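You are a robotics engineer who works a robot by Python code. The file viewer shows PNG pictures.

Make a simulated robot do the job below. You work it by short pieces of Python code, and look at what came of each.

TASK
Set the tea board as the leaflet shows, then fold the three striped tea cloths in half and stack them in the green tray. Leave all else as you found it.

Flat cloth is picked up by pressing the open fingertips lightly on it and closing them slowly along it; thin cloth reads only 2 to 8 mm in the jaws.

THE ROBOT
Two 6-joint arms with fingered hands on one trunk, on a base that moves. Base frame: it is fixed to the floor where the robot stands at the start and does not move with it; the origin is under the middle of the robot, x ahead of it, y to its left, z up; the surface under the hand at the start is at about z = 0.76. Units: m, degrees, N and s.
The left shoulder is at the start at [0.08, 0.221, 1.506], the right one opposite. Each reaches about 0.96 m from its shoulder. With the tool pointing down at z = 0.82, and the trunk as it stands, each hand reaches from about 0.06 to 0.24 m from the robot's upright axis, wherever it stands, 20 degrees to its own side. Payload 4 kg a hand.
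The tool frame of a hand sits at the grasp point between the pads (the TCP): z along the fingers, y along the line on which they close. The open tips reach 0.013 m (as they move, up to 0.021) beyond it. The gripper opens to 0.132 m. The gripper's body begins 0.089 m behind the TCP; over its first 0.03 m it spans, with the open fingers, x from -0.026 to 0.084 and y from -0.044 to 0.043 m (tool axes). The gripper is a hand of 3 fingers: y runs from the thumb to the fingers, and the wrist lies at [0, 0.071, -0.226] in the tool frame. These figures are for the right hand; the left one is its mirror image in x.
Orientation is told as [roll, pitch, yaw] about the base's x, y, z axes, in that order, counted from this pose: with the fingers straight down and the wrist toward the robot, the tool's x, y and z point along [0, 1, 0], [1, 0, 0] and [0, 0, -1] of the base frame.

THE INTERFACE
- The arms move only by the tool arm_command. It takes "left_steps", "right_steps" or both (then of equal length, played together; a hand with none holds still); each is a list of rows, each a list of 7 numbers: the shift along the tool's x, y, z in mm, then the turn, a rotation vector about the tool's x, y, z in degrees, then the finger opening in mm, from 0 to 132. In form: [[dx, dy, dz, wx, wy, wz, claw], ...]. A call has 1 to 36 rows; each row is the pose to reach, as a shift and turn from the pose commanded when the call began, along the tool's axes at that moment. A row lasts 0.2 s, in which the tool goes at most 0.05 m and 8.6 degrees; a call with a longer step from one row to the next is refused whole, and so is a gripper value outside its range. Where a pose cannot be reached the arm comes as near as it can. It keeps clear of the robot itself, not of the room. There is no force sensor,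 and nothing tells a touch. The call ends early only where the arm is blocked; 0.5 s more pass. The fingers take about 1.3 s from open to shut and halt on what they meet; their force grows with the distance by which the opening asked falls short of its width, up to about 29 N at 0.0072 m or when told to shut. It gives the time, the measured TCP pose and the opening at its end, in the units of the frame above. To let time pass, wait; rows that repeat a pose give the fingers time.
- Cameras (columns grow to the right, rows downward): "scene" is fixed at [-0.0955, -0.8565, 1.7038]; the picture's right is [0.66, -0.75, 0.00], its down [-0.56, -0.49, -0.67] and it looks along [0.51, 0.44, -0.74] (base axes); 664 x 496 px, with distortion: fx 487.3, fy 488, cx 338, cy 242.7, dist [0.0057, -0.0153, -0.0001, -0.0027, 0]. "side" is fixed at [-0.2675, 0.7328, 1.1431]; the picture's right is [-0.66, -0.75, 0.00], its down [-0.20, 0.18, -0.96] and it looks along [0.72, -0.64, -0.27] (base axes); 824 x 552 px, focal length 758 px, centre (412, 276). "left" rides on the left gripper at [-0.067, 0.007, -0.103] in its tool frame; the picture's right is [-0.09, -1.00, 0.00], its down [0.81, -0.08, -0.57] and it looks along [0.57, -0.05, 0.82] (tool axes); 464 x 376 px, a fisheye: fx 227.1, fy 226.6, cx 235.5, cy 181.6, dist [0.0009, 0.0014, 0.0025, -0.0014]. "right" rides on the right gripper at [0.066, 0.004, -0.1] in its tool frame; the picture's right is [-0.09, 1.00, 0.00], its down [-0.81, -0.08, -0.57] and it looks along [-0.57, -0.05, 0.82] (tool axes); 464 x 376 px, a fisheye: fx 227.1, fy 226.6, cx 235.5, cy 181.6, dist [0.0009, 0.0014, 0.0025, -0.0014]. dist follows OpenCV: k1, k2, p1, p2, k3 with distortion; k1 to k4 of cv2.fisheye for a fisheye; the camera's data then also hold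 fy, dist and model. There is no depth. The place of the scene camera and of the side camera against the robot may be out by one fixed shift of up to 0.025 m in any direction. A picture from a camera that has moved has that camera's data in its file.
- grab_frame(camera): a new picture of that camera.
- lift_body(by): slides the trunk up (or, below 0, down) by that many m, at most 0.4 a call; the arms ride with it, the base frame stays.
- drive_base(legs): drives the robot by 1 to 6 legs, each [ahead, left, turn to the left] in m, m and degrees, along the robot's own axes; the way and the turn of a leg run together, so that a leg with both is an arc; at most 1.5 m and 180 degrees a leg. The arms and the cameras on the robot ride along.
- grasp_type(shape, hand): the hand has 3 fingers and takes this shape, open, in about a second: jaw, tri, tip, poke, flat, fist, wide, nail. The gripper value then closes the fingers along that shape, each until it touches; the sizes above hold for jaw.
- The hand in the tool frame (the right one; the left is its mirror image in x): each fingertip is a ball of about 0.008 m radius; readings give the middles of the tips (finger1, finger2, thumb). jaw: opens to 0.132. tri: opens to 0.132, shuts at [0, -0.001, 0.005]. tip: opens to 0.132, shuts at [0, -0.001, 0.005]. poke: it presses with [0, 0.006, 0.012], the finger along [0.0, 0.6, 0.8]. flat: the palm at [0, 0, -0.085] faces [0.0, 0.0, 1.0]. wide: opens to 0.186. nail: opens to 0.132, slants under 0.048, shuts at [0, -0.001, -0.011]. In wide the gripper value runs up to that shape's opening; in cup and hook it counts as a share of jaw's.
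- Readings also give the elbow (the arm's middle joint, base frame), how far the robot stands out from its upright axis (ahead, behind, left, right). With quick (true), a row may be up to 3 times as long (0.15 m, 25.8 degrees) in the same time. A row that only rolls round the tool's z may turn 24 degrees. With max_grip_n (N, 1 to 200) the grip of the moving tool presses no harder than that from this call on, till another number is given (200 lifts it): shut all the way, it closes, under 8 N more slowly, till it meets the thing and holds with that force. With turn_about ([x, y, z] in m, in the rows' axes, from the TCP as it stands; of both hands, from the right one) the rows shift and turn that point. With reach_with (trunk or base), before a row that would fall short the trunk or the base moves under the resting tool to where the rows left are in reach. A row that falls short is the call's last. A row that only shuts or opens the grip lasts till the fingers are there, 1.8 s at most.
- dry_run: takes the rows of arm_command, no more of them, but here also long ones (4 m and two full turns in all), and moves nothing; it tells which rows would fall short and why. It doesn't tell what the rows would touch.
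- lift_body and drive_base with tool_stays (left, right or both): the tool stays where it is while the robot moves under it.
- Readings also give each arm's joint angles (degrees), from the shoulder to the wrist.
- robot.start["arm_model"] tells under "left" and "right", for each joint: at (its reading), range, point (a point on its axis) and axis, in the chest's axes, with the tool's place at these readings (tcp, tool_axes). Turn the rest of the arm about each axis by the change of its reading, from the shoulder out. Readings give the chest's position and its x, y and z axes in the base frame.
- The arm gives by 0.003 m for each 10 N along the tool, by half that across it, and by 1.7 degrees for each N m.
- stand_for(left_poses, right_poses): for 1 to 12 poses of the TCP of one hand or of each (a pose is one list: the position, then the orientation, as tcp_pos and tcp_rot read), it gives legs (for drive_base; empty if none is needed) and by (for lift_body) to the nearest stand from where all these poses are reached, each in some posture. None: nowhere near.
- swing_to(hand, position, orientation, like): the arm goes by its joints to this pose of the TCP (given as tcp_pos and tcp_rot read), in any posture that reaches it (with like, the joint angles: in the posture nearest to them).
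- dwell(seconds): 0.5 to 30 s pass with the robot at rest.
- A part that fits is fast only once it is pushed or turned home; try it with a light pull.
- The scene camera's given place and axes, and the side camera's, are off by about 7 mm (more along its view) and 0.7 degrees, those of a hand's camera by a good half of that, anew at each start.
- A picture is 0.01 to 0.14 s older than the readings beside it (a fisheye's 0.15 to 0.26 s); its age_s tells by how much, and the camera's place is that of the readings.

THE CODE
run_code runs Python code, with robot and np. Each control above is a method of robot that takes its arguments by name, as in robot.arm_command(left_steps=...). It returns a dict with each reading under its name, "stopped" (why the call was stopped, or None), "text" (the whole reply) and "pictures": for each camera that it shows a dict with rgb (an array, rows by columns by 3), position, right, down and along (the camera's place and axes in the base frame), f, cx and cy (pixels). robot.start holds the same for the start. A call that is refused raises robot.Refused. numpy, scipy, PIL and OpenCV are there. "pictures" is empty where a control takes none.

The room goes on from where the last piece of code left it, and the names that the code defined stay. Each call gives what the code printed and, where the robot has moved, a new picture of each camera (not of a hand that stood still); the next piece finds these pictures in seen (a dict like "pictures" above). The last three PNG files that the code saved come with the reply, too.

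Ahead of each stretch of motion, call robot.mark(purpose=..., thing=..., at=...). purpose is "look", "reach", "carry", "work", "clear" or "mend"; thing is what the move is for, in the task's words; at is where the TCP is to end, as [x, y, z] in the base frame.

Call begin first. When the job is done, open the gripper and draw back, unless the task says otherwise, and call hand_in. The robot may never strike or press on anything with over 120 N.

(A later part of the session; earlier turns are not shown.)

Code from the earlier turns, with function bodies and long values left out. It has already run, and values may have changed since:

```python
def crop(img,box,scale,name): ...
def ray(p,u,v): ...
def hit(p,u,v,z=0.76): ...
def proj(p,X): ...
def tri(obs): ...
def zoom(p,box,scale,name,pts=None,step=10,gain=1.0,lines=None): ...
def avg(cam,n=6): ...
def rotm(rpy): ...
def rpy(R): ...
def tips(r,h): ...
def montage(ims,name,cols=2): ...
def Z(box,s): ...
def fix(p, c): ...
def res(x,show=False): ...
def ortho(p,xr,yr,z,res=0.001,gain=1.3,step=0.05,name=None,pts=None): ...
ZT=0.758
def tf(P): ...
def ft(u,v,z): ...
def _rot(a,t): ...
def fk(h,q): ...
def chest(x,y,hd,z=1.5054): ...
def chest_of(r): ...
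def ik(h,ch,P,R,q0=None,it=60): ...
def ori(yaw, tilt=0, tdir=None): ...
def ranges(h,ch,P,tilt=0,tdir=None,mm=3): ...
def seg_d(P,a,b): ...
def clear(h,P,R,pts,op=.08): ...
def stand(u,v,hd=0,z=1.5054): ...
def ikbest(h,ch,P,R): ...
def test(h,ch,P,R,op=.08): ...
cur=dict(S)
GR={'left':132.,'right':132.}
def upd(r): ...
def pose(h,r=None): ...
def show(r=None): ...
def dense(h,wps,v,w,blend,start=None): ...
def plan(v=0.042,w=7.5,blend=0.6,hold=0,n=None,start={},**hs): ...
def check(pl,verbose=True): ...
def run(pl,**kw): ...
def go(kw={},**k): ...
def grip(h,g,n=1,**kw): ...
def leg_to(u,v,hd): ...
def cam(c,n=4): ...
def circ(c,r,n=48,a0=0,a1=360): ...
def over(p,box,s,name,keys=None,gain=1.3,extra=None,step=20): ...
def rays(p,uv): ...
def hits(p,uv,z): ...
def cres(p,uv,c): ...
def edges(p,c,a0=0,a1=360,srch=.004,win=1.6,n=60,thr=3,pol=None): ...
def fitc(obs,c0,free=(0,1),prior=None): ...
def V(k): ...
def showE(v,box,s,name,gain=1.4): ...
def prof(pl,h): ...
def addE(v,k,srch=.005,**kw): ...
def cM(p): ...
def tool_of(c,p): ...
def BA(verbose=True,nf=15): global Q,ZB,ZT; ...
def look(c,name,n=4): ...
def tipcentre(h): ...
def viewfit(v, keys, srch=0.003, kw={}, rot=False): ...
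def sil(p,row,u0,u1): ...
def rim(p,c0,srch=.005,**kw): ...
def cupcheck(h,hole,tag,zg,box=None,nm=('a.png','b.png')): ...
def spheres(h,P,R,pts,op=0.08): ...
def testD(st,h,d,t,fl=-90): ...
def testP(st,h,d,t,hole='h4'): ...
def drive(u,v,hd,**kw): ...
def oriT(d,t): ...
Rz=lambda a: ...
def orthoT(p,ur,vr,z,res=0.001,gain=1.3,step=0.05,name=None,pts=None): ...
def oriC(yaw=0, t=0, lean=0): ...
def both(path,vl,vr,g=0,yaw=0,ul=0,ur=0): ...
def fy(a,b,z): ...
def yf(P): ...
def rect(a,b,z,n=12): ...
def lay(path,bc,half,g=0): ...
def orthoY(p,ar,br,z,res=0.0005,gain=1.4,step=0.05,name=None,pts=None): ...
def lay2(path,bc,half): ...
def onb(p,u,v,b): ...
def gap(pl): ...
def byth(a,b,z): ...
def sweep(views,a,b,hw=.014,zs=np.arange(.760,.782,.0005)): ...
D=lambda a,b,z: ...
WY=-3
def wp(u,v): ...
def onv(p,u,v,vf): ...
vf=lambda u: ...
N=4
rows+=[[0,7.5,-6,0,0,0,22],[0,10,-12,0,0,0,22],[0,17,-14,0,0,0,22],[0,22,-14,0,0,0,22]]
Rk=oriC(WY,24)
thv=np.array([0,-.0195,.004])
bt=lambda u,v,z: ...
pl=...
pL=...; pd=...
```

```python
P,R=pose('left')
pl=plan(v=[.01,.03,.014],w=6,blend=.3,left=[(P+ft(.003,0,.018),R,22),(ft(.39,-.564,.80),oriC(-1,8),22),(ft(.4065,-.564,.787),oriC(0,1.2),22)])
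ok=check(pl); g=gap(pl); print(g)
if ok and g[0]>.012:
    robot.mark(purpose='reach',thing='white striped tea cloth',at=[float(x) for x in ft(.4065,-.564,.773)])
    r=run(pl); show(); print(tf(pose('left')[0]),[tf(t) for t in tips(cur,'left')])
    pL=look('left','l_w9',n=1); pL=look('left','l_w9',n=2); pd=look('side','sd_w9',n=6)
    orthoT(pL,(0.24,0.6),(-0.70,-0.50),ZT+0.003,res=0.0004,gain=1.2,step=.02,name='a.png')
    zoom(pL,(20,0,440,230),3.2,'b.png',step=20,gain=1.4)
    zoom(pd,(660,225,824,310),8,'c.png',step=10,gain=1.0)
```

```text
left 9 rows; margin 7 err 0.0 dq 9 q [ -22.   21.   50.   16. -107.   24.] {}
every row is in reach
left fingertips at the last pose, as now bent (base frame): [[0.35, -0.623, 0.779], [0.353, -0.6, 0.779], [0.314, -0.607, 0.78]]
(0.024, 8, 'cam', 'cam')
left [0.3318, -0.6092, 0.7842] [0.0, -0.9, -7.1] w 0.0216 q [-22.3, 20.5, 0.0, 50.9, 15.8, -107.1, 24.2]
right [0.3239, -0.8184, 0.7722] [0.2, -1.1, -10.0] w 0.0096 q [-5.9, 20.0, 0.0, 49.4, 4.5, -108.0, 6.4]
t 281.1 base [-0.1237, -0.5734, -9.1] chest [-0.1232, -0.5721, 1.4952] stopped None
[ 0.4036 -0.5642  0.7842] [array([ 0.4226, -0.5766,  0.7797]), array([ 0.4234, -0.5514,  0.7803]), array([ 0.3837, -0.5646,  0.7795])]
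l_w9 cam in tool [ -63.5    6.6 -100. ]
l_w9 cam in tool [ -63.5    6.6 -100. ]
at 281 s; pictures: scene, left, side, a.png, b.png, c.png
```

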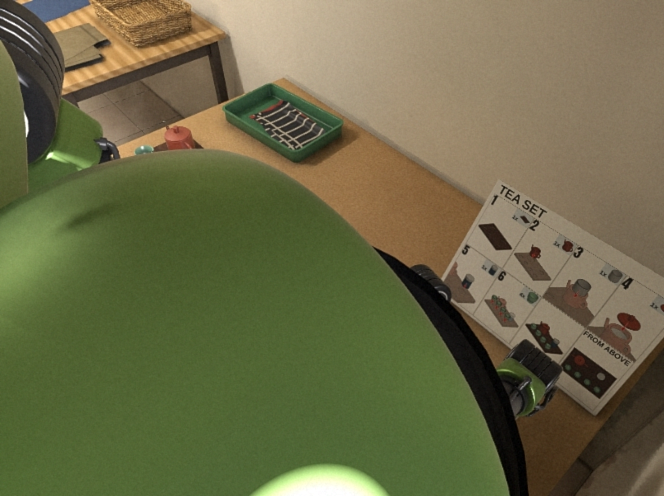

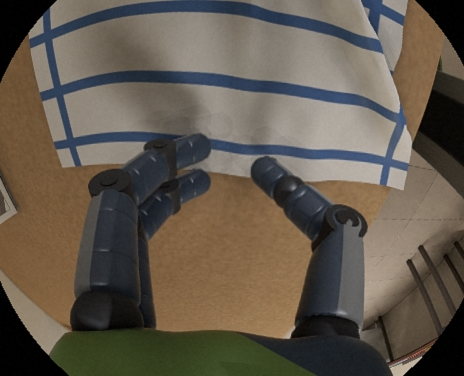

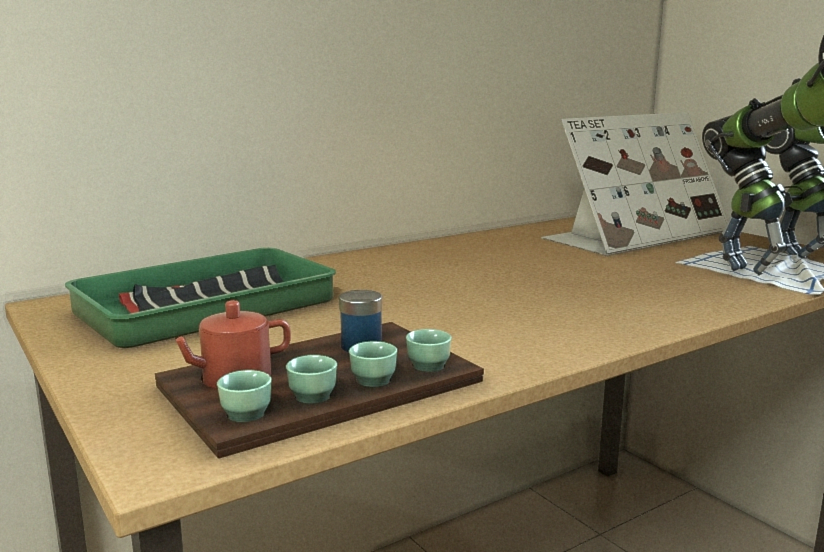

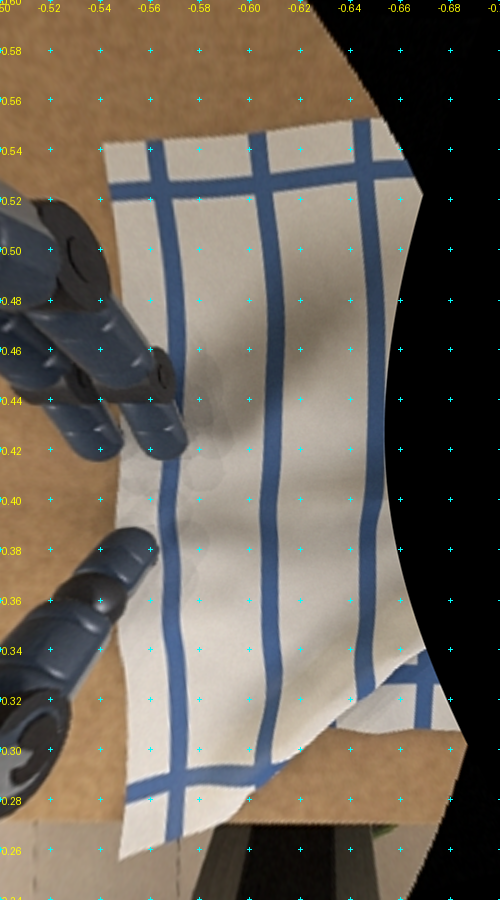

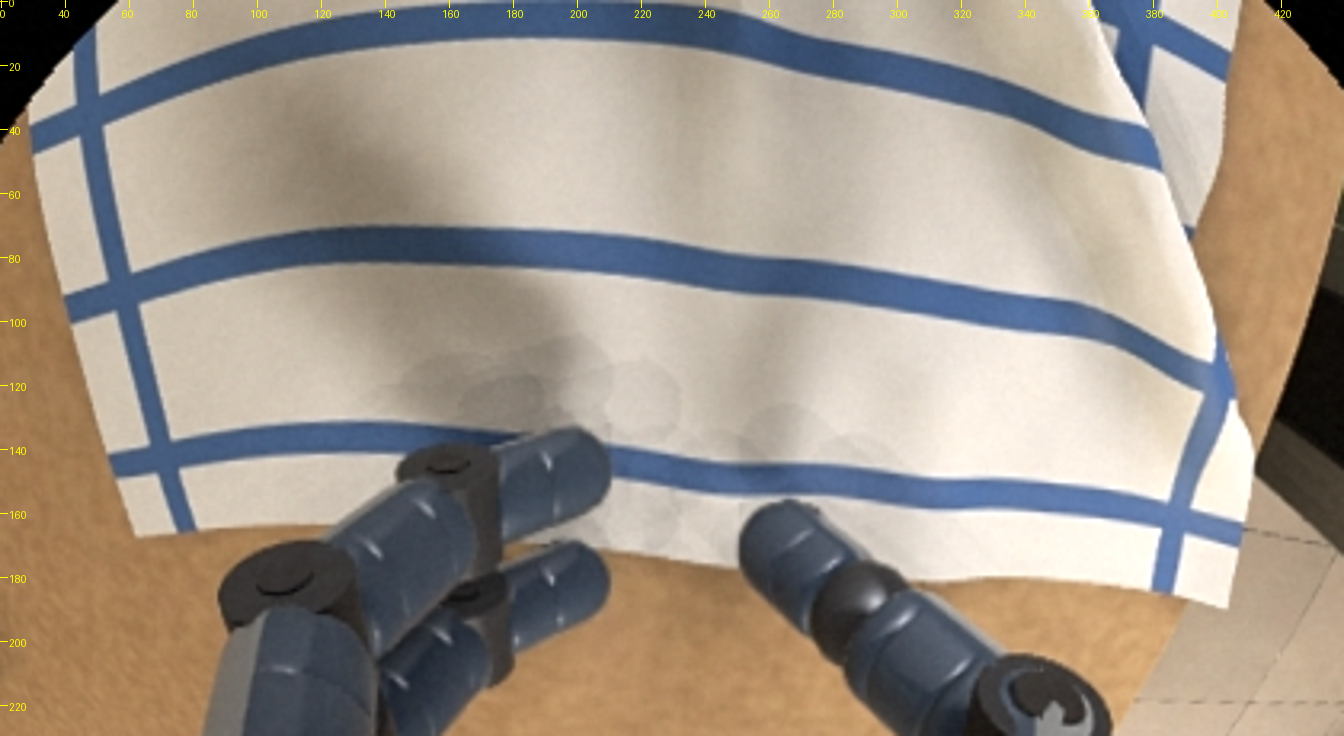

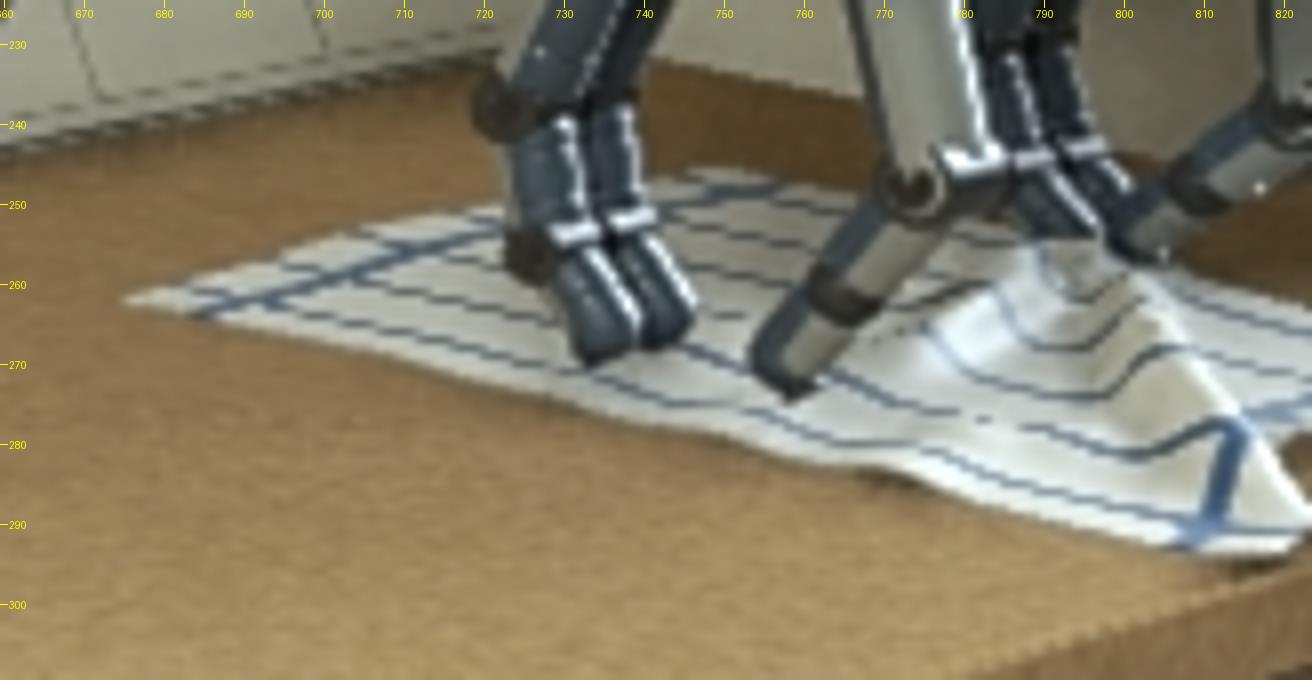

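```python
r=go(v=[.004,.004],w=2,blend=.3,left=[(ft(.4072,-.5665,.779),oriC(0,1.3),22),(ft(.4072,-.5665,.7712),oriC(0,1.4),22)])
TL=tips(cur,'left'); print(tf(pose('left')[0]),[tf(t) for t in TL])
if TL[:,2].max()<.7725 and pose('left')[0][2]>.7725:
    robot.mark(purpose='work',thing='white striped tea cloth',at=[float(x) for x in ft(.404,-.5665,.773)])
    N=6; rows=[[0,float(-4.5*(i+1)/N),min(1.0,0.5*(i+1)),0,0,0,float(22*(1-(i+1)/N))] for i in range(N)]
    r=upd(robot.arm_command(left_steps=rows+[rows[-1]]*2)); GR['left']=0; show(); print(tf(pose('left')[0]),[tf(t) for t in tips(cur,'left')])
pL=look('left','l_w10',n=1); pL=look('left','l_w10',n=2); pd=look('side','sd_w10',n=5)
orthoT(pL,(0.24,0.6),(-0.70,-0.50),ZT+0.003,res=0.0004,gain=1.2,step=.02,name='a.png')
zoom(pL,(150,20,380,230),5,'b.png',step=20,gain=1.4)
zoom(pd,(660,225,824,305),8,'c.png',step=10,gain=1.0)
```

```text
left 6 rows; margin 9 err 0.0 dq 2 q [ -22.   23.   44.   15. -103.   23.] {}
every row is in reach
left fingertips at the last pose, as now bent (base frame): [[0.353, -0.626, 0.766], [0.356, -0.602, 0.766], [0.316, -0.609, 0.766]]
[ 0.4076 -0.5667  0.775 ] [array([ 0.4267, -0.579 ,  0.7706]), array([ 0.4274, -0.5538,  0.7713]), array([ 0.3867, -0.5675,  0.7712])]
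left [0.3324, -0.6125, 0.7748] [0.0, -1.7, -7.1] w 0.0 q [-22.7, 21.5, 0.0, 47.6, 15.6, -104.1, 24.0]
right [0.3237, -0.8183, 0.7722] [0.2, -1.1, -10.0] w 0.0096 q [-5.9, 20.2, 0.0, 49.1, 4.5, -107.8, 6.4]
t 286.3 base [-0.1237, -0.5734, -9.1] chest [-0.1244, -0.5719, 1.4954] stopped None
[ 0.4046 -0.5674  0.7748] [array([ 0.4069, -0.58  ,  0.7696]), array([ 0.4085, -0.556 ,  0.7701]), array([ 0.4024, -0.5677,  0.7701])]
l_w10 cam in tool [ -63.5    6.4 -100. ]
l_w10 cam in tool [ -63.5    6.4 -100. ]
at 286 s; pictures: scene, left, side, a.png, b.png, c.png
```

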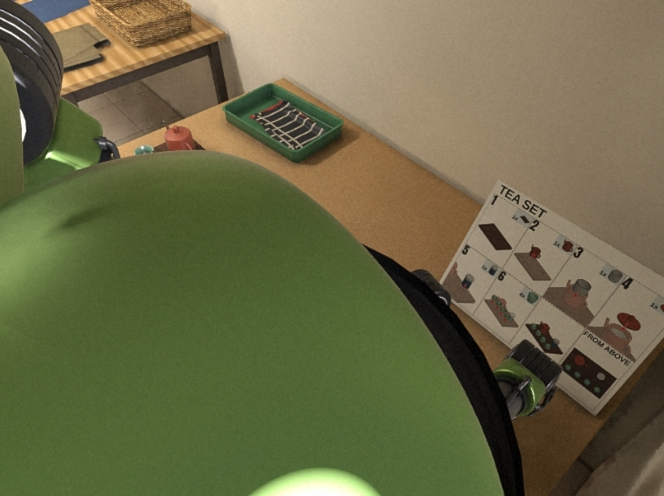

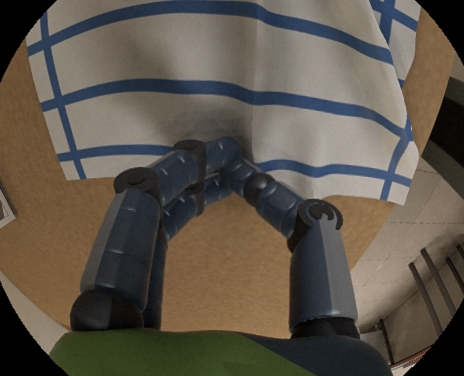

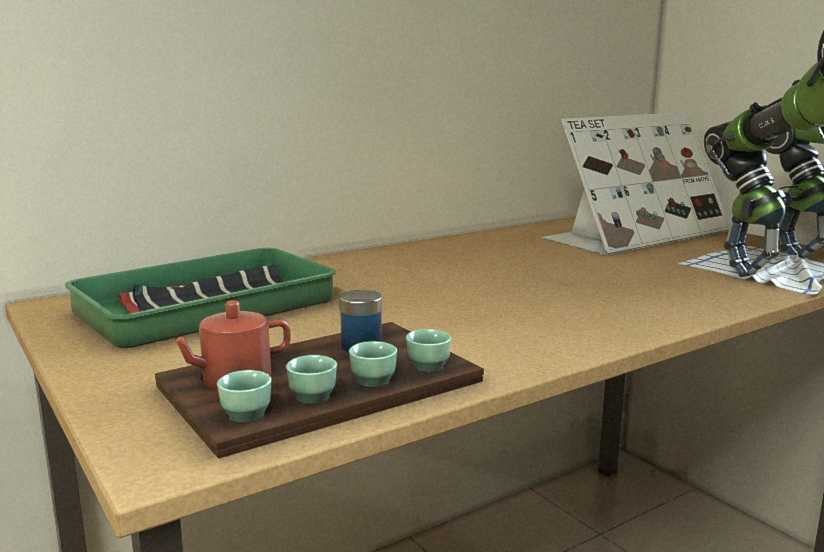

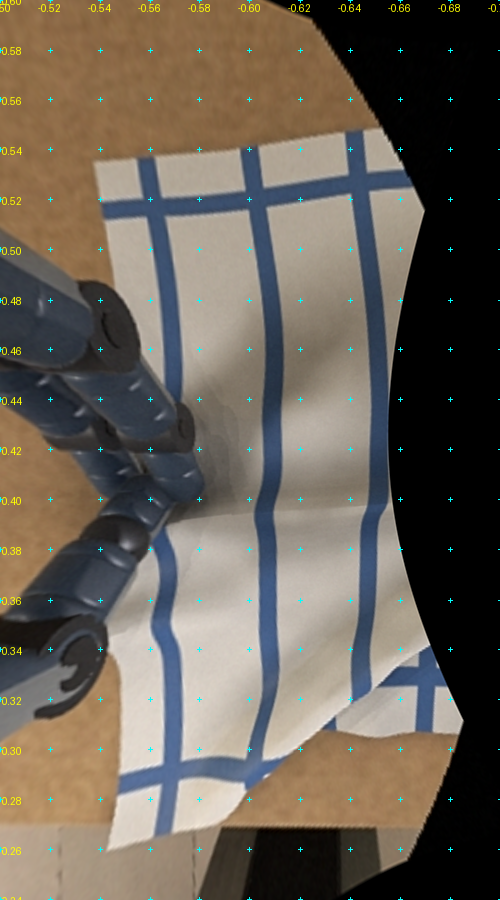

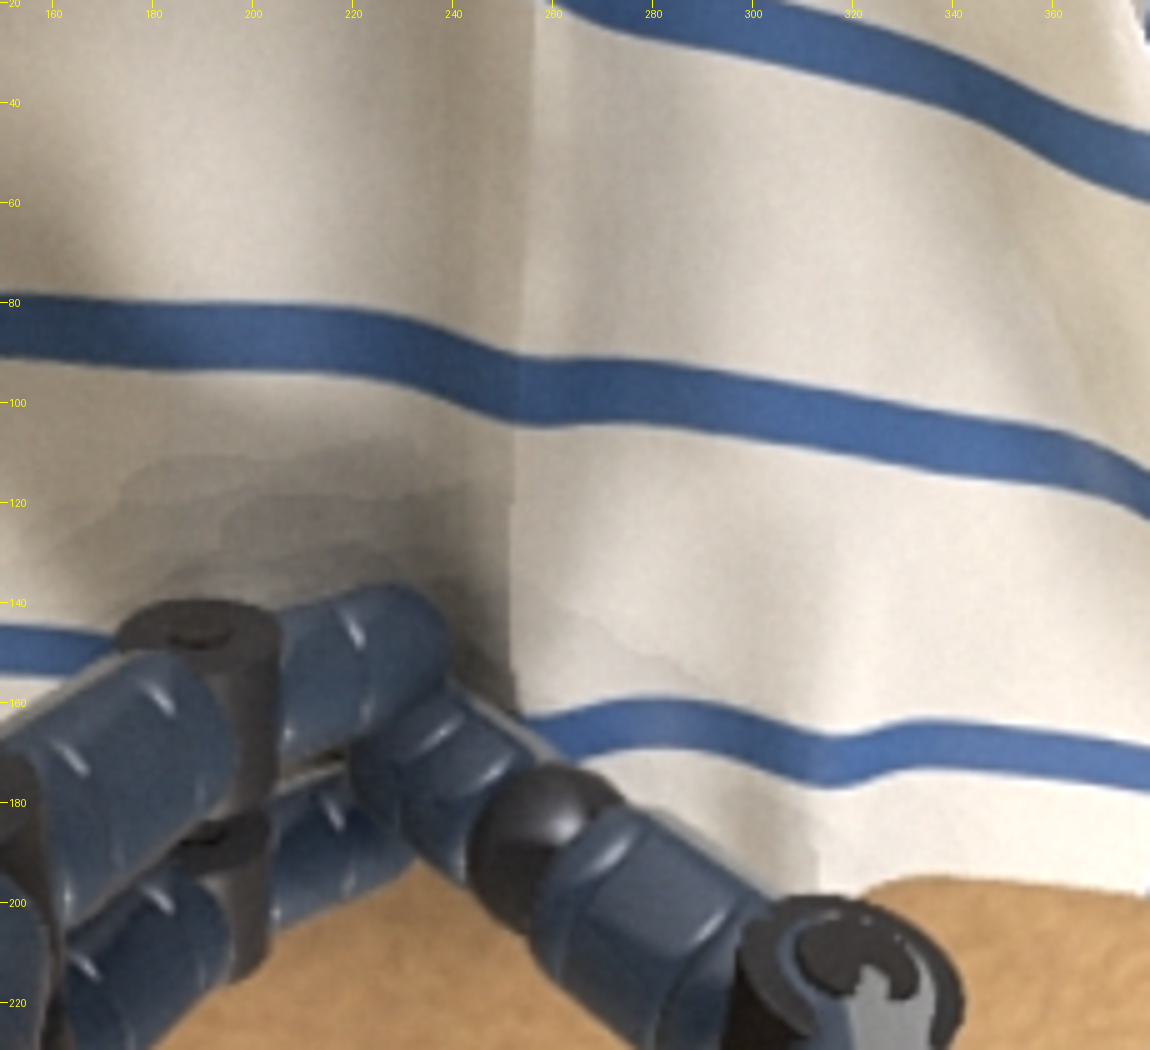

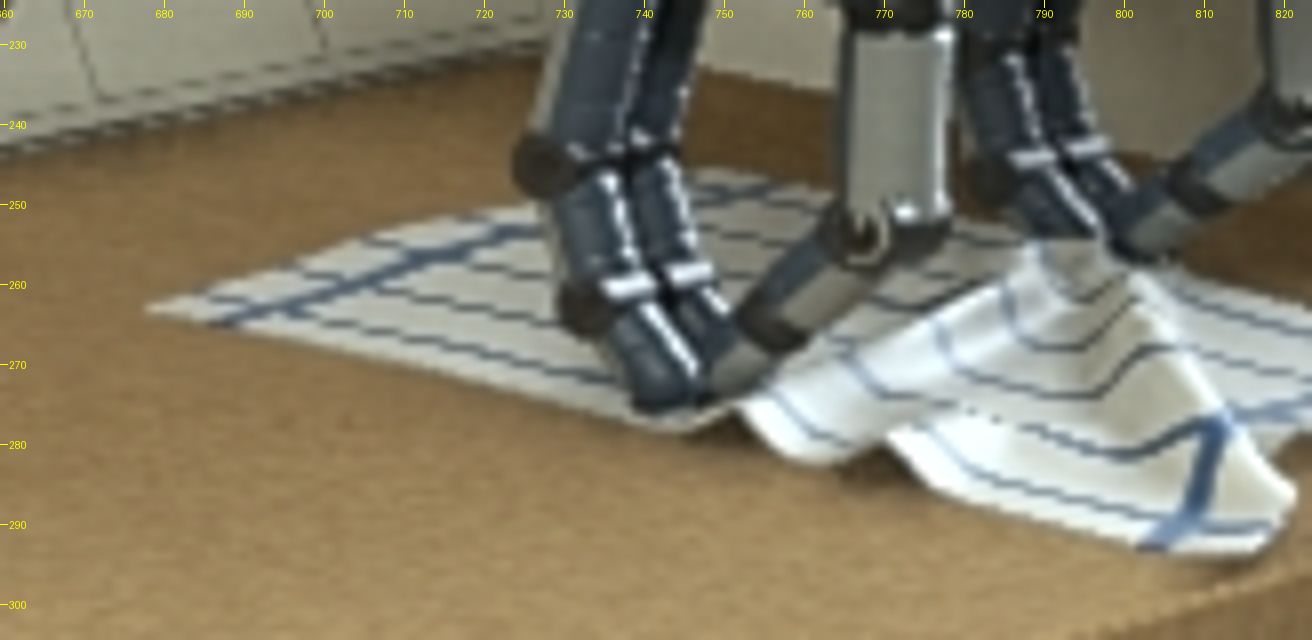

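```python
pd=look('side','sd_w10',n=16); pR=look('right','r_w10',n=4)
zoom(pd,(745,243,824,296),17,'c.png',step=5,gain=1.0)
zoom(pR,(130,0,330,200),6,'b.png',step=10,gain=1.35)
a=orthoT(pL,(0.28,0.57),(-0.68,-0.52),ZT+0.003,res=0.0003,gain=1.25,step=.02); b=orthoT(pR,(0.28,0.57),(-0.82,-0.66),ZT+0.003,res=0.0003,gain=1.15,step=.02); montage([a,b],'a.png',2)
print(tf(pL['position']),tf(pR['position']),tf(pd['position']))
```

```text
r_w10 cam in tool [ 65.    3.1 -99.4]
[ 0.4029 -0.6333  0.879 ] [ 0.4245 -0.7139  0.8763] [-0.3555  0.7026  1.1411]
at 286 s; pictures: c.png, b.png, a.png
```

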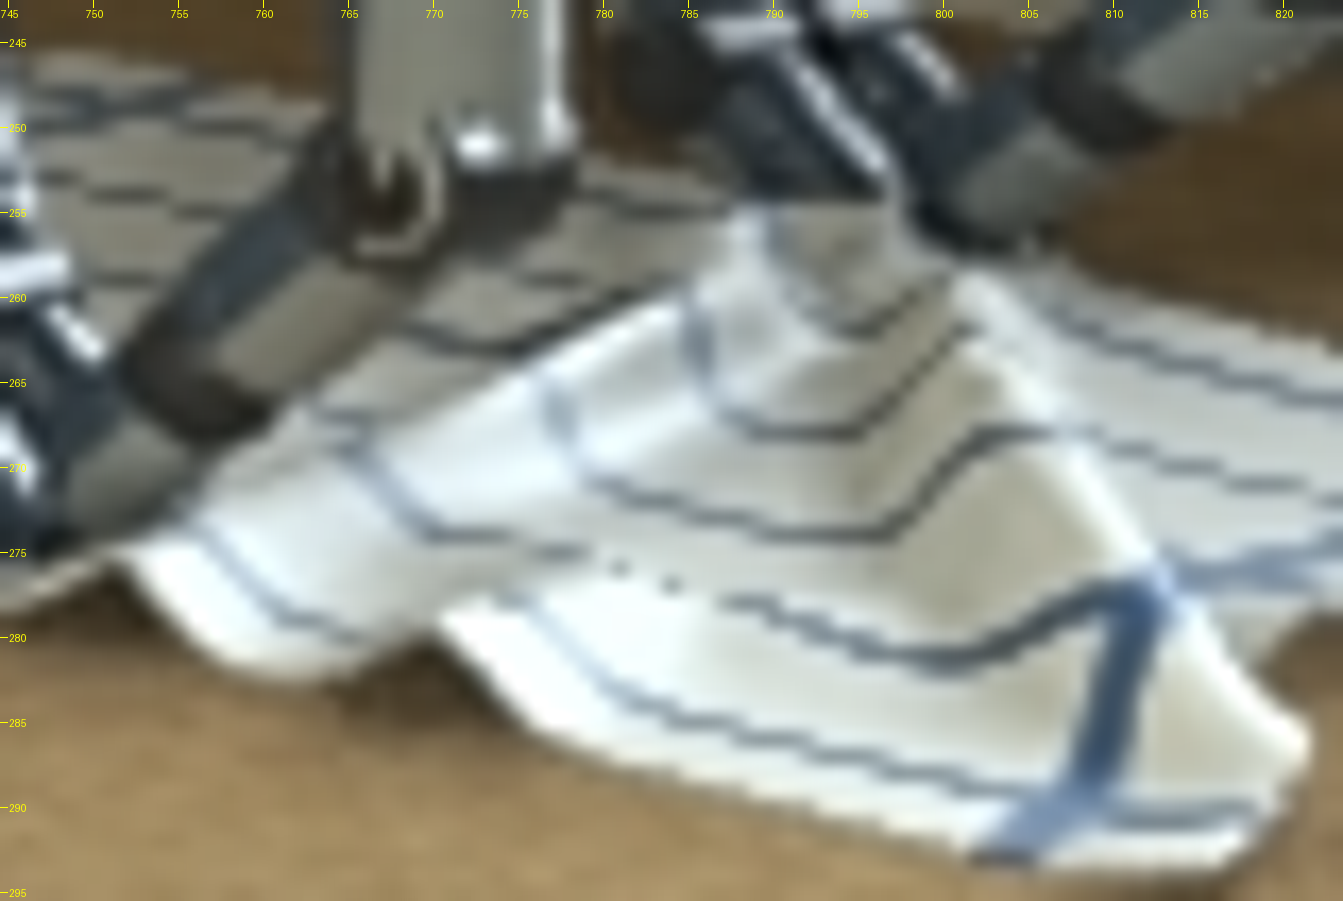

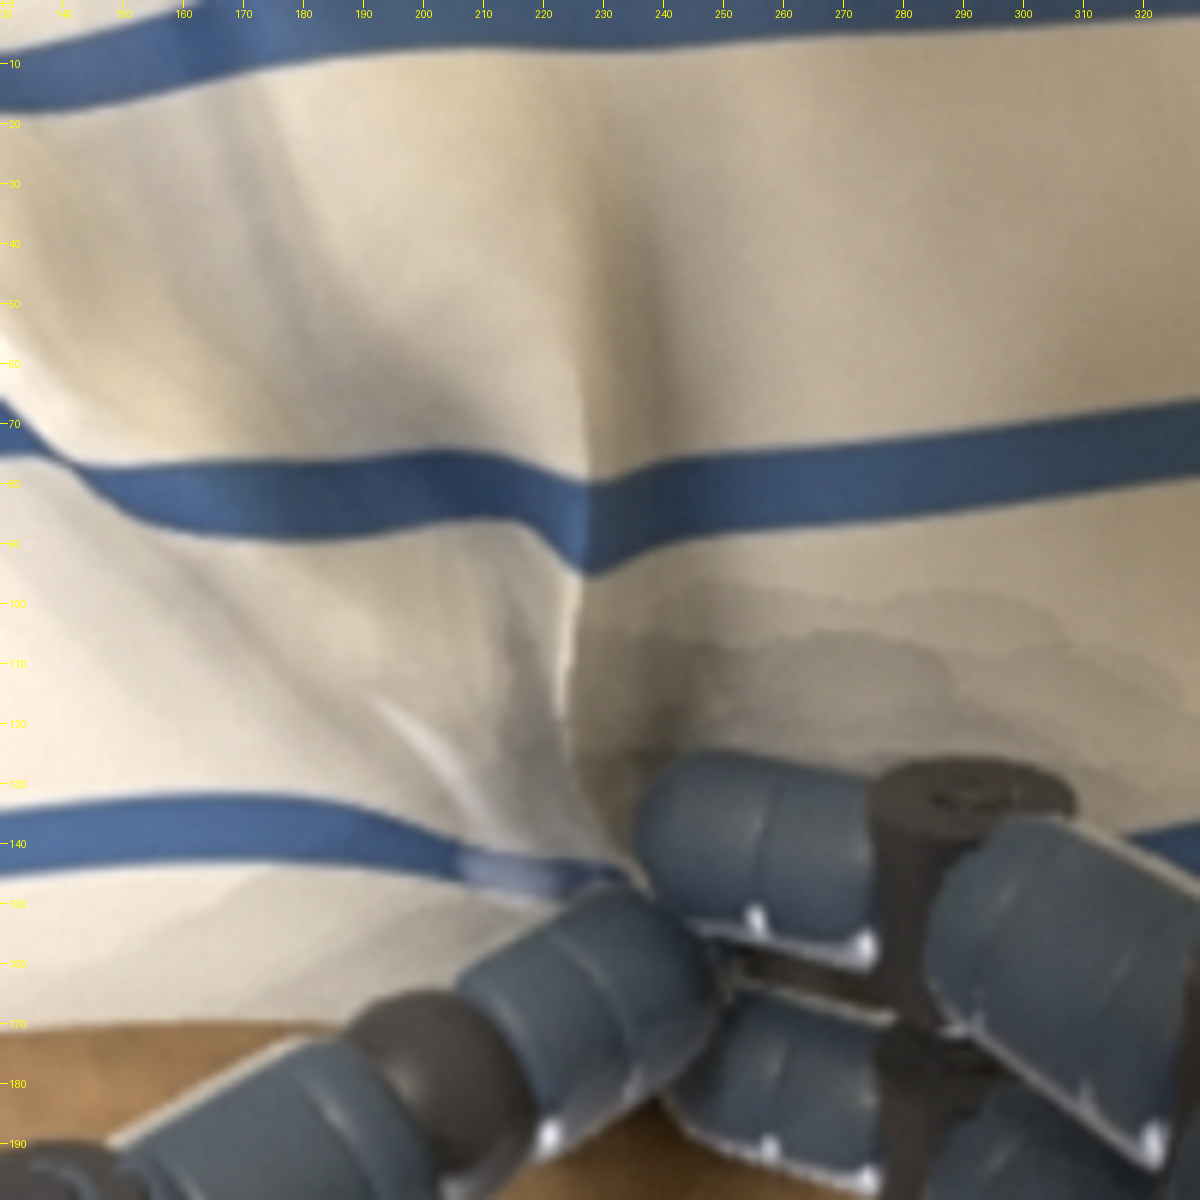

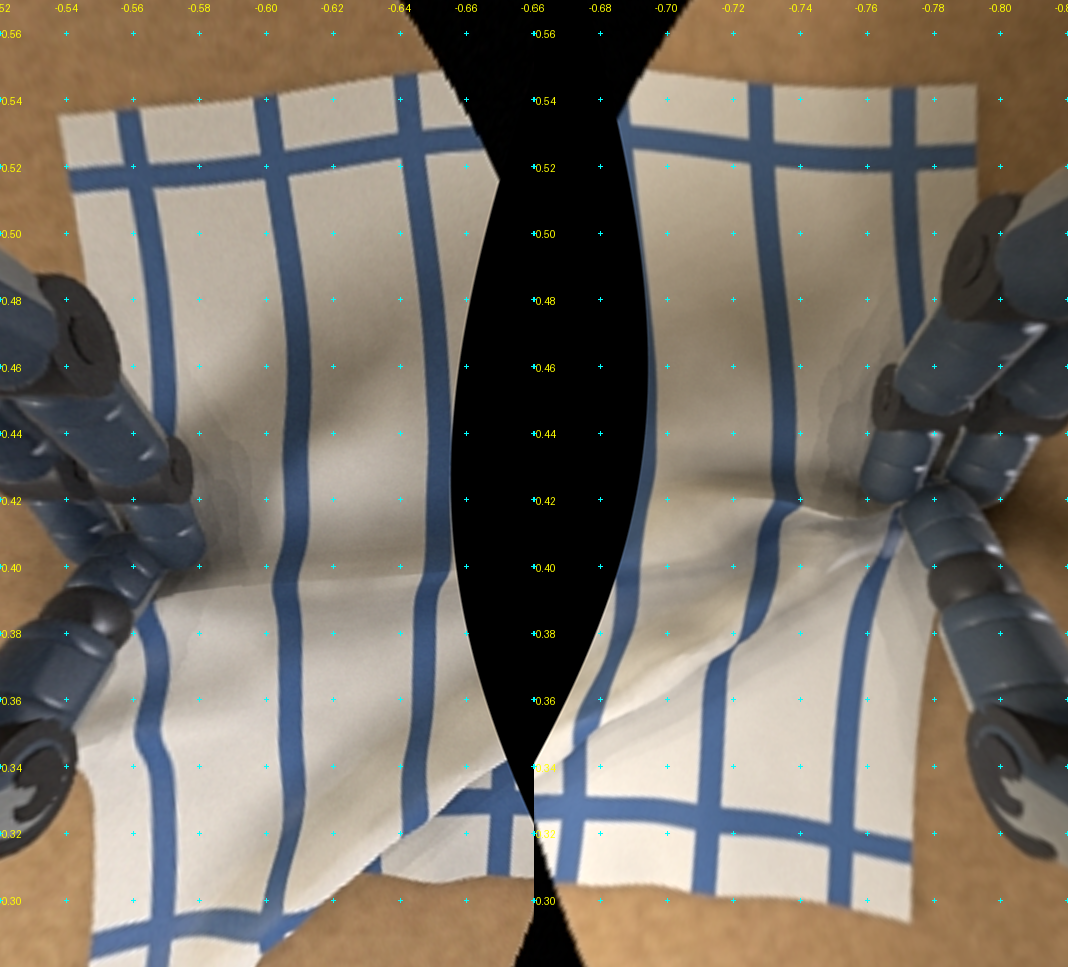

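```python
P,R=pose('left')
robot.mark(purpose='mend',thing='white striped tea cloth (pinch its midline anew)',at=[float(x) for x in ft(.411,-.566,.773)])
r=go(v=[.006,.005],w=2,blend=.3,hold=2,left=[(P+[0,0,.014],R,4),(ft(.4125,-.5665,.793),oriC(0,1.3),32)]); print(tf(pose('left')[0]),[tf(t) for t in tips(cur,'left')],cur['left_gripper_width'])
pL=look('left','l_w11',n=1); pL=look('left','l_w11',n=2); pd=look('side','sd_w11',n=8)
T=[tf(t) for t in tips(cur,'left')]
orthoT(pL,(0.28,0.57),(-0.68,-0.52),ZT+0.003,res=0.0003,gain=1.25,step=.02,name='a.png',pts=T)
zoom(pd,(670,245,824,300),9,'c.png',step=10,gain=1.0)
```

```text
left 7 rows; margin 8 err 0.0 dq 2 q [ -22.   22.   49.   16. -107.   24.] {}
every row is in reach
left fingertips at the last pose, as now bent (base frame): [[0.341, -0.624, 0.783], [0.345, -0.6, 0.783], [0.337, -0.611, 0.784]]
[ 0.4114 -0.5656  0.7882] [array([ 0.4356, -0.5773,  0.7835]), array([ 0.4356, -0.5537,  0.7833]), array([ 0.3866, -0.5652,  0.7833])] 0.0324
l_w11 cam in tool [ -63.6    6.7 -100. ]
l_w11 cam in tool [ -63.6    6.7 -100. ]
at 288 s; pictures: scene, left, side, a.png, c.png
```

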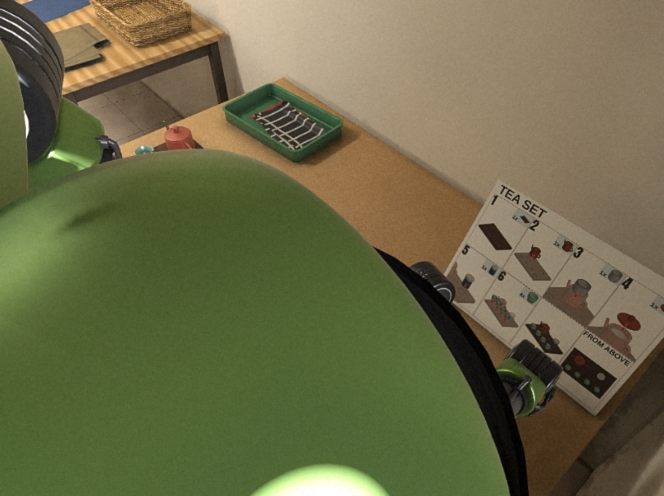

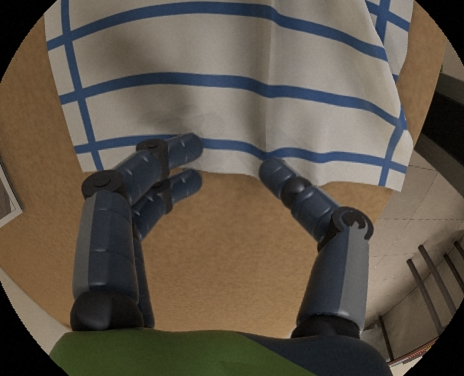

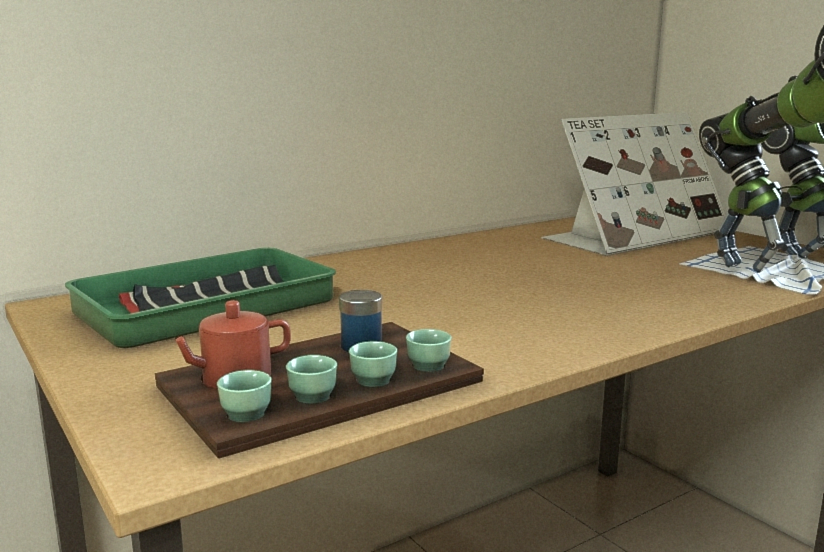

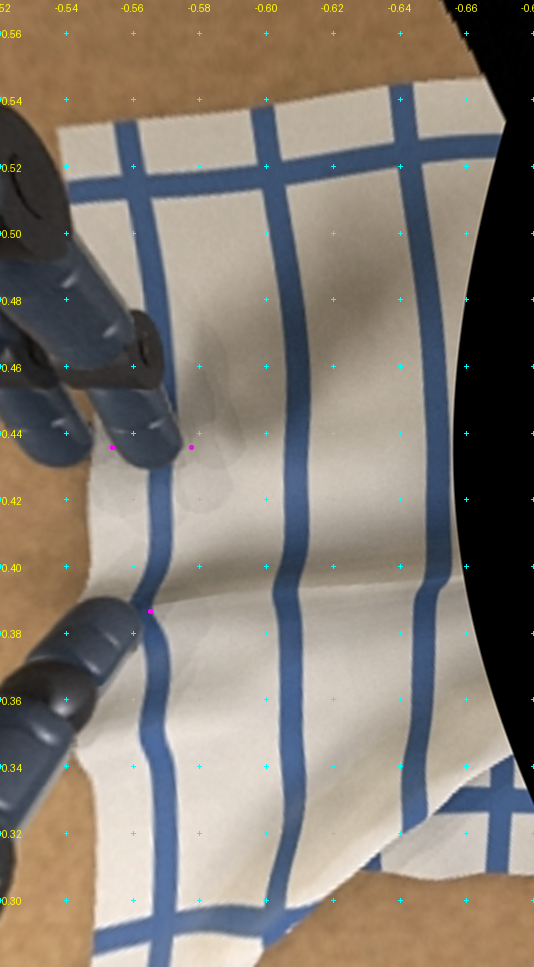

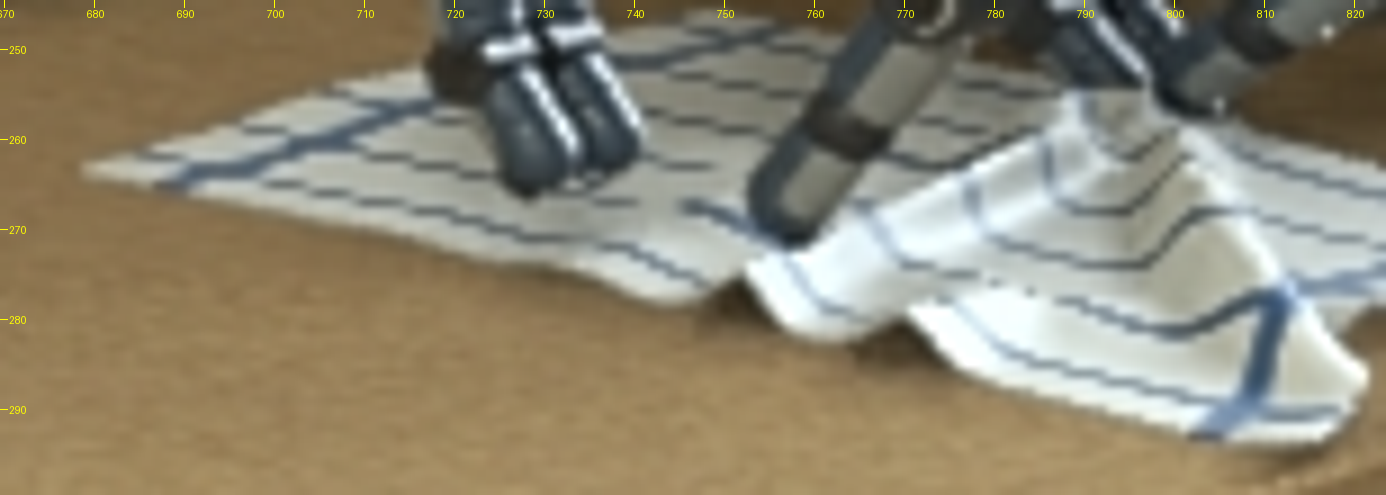

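```python
r=go(v=.004,w=2,hold=1,left=[(ft(.4113,-.567,.7707),oriC(0,1.3),27)])
TL=tips(cur,'left'); print(tf(pose('left')[0]),[tf(t) for t in TL])
pL=look('left','l_w12',n=1); a=orthoT(pL,(0.25,0.57),(-0.68,-0.52),ZT+0.003,res=0.0003,gain=1.25,step=.02)
if TL[:,2].max()<.7725 and pose('left')[0][2]>.7725:
    robot.mark(purpose='work',thing='white striped tea cloth',at=[float(x) for x in ft(.409,-.567,.773)])
    N=7; rows=[[0,float(-4*(i+1)/N),min(1.0,0.5*(i+1)),0,0,0,float(27*(1-(i+1)/N))] for i in range(N)]
    r=upd(robot.arm_command(left_steps=rows+[rows[-1]]*2)); GR['left']=0; show(); print(tf(pose('left')[0]),[tf(t) for t in tips(cur,'left')])
pL=look('left','l_w13',n=1); pL=look('left','l_w13',n=2); pd=look('side','sd_w13',n=5)
b=orthoT(pL,(0.25,0.57),(-0.68,-0.52),ZT+0.003,res=0.0003,gain=1.25,step=.02); montage([a,b],'a.png',2)
zoom(pL,(150,20,380,230),5,'b.png',step=20,gain=1.4)
zoom(pd,(670,235,824,300),9,'c.png',step=10,gain=1.0)
```

```text
left 7 rows; margin 9 err 0.0 dq 2 q [ -22.   25.   42.   15. -102.   23.] {}
every row is in reach
left fingertips at the last pose, as now bent (base frame): [[0.362, -0.628, 0.766], [0.365, -0.604, 0.766], [0.314, -0.61, 0.766]]
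[ 0.4139 -0.5676  0.7734] [array([ 0.4295, -0.5799,  0.7703]), array([ 0.4306, -0.5546,  0.7705]), array([ 0.3995, -0.5674,  0.7702])]
l_w12 cam in tool [ -63.5    6.3 -100. ]
left [0.3385, -0.6139, 0.7721] [-0.1, -1.9, -7.0] w 0.0075 q [-22.5, 22.8, 0.0, 45.2, 15.4, -102.9, 23.4]
right [0.3239, -0.8184, 0.7722] [0.2, -1.0, -10.0] w 0.0096 q [-5.9, 20.0, 0.0, 49.4, 4.5, -108.0, 6.4]
t 292.8 base [-0.1237, -0.5734, -9.1] chest [-0.123, -0.5722, 1.4953] stopped None
[ 0.4108 -0.5681  0.7721] [array([ 0.4185, -0.5793,  0.7699]), array([ 0.4186, -0.5562,  0.7698]), array([ 0.408 , -0.5682,  0.7735])]
l_w13 cam in tool [-63.5   6.6 -99.9]
l_w13 cam in tool [-63.5   6.6 -99.9]
at 293 s; pictures: scene, left, side, a.png, b.png, c.png
```

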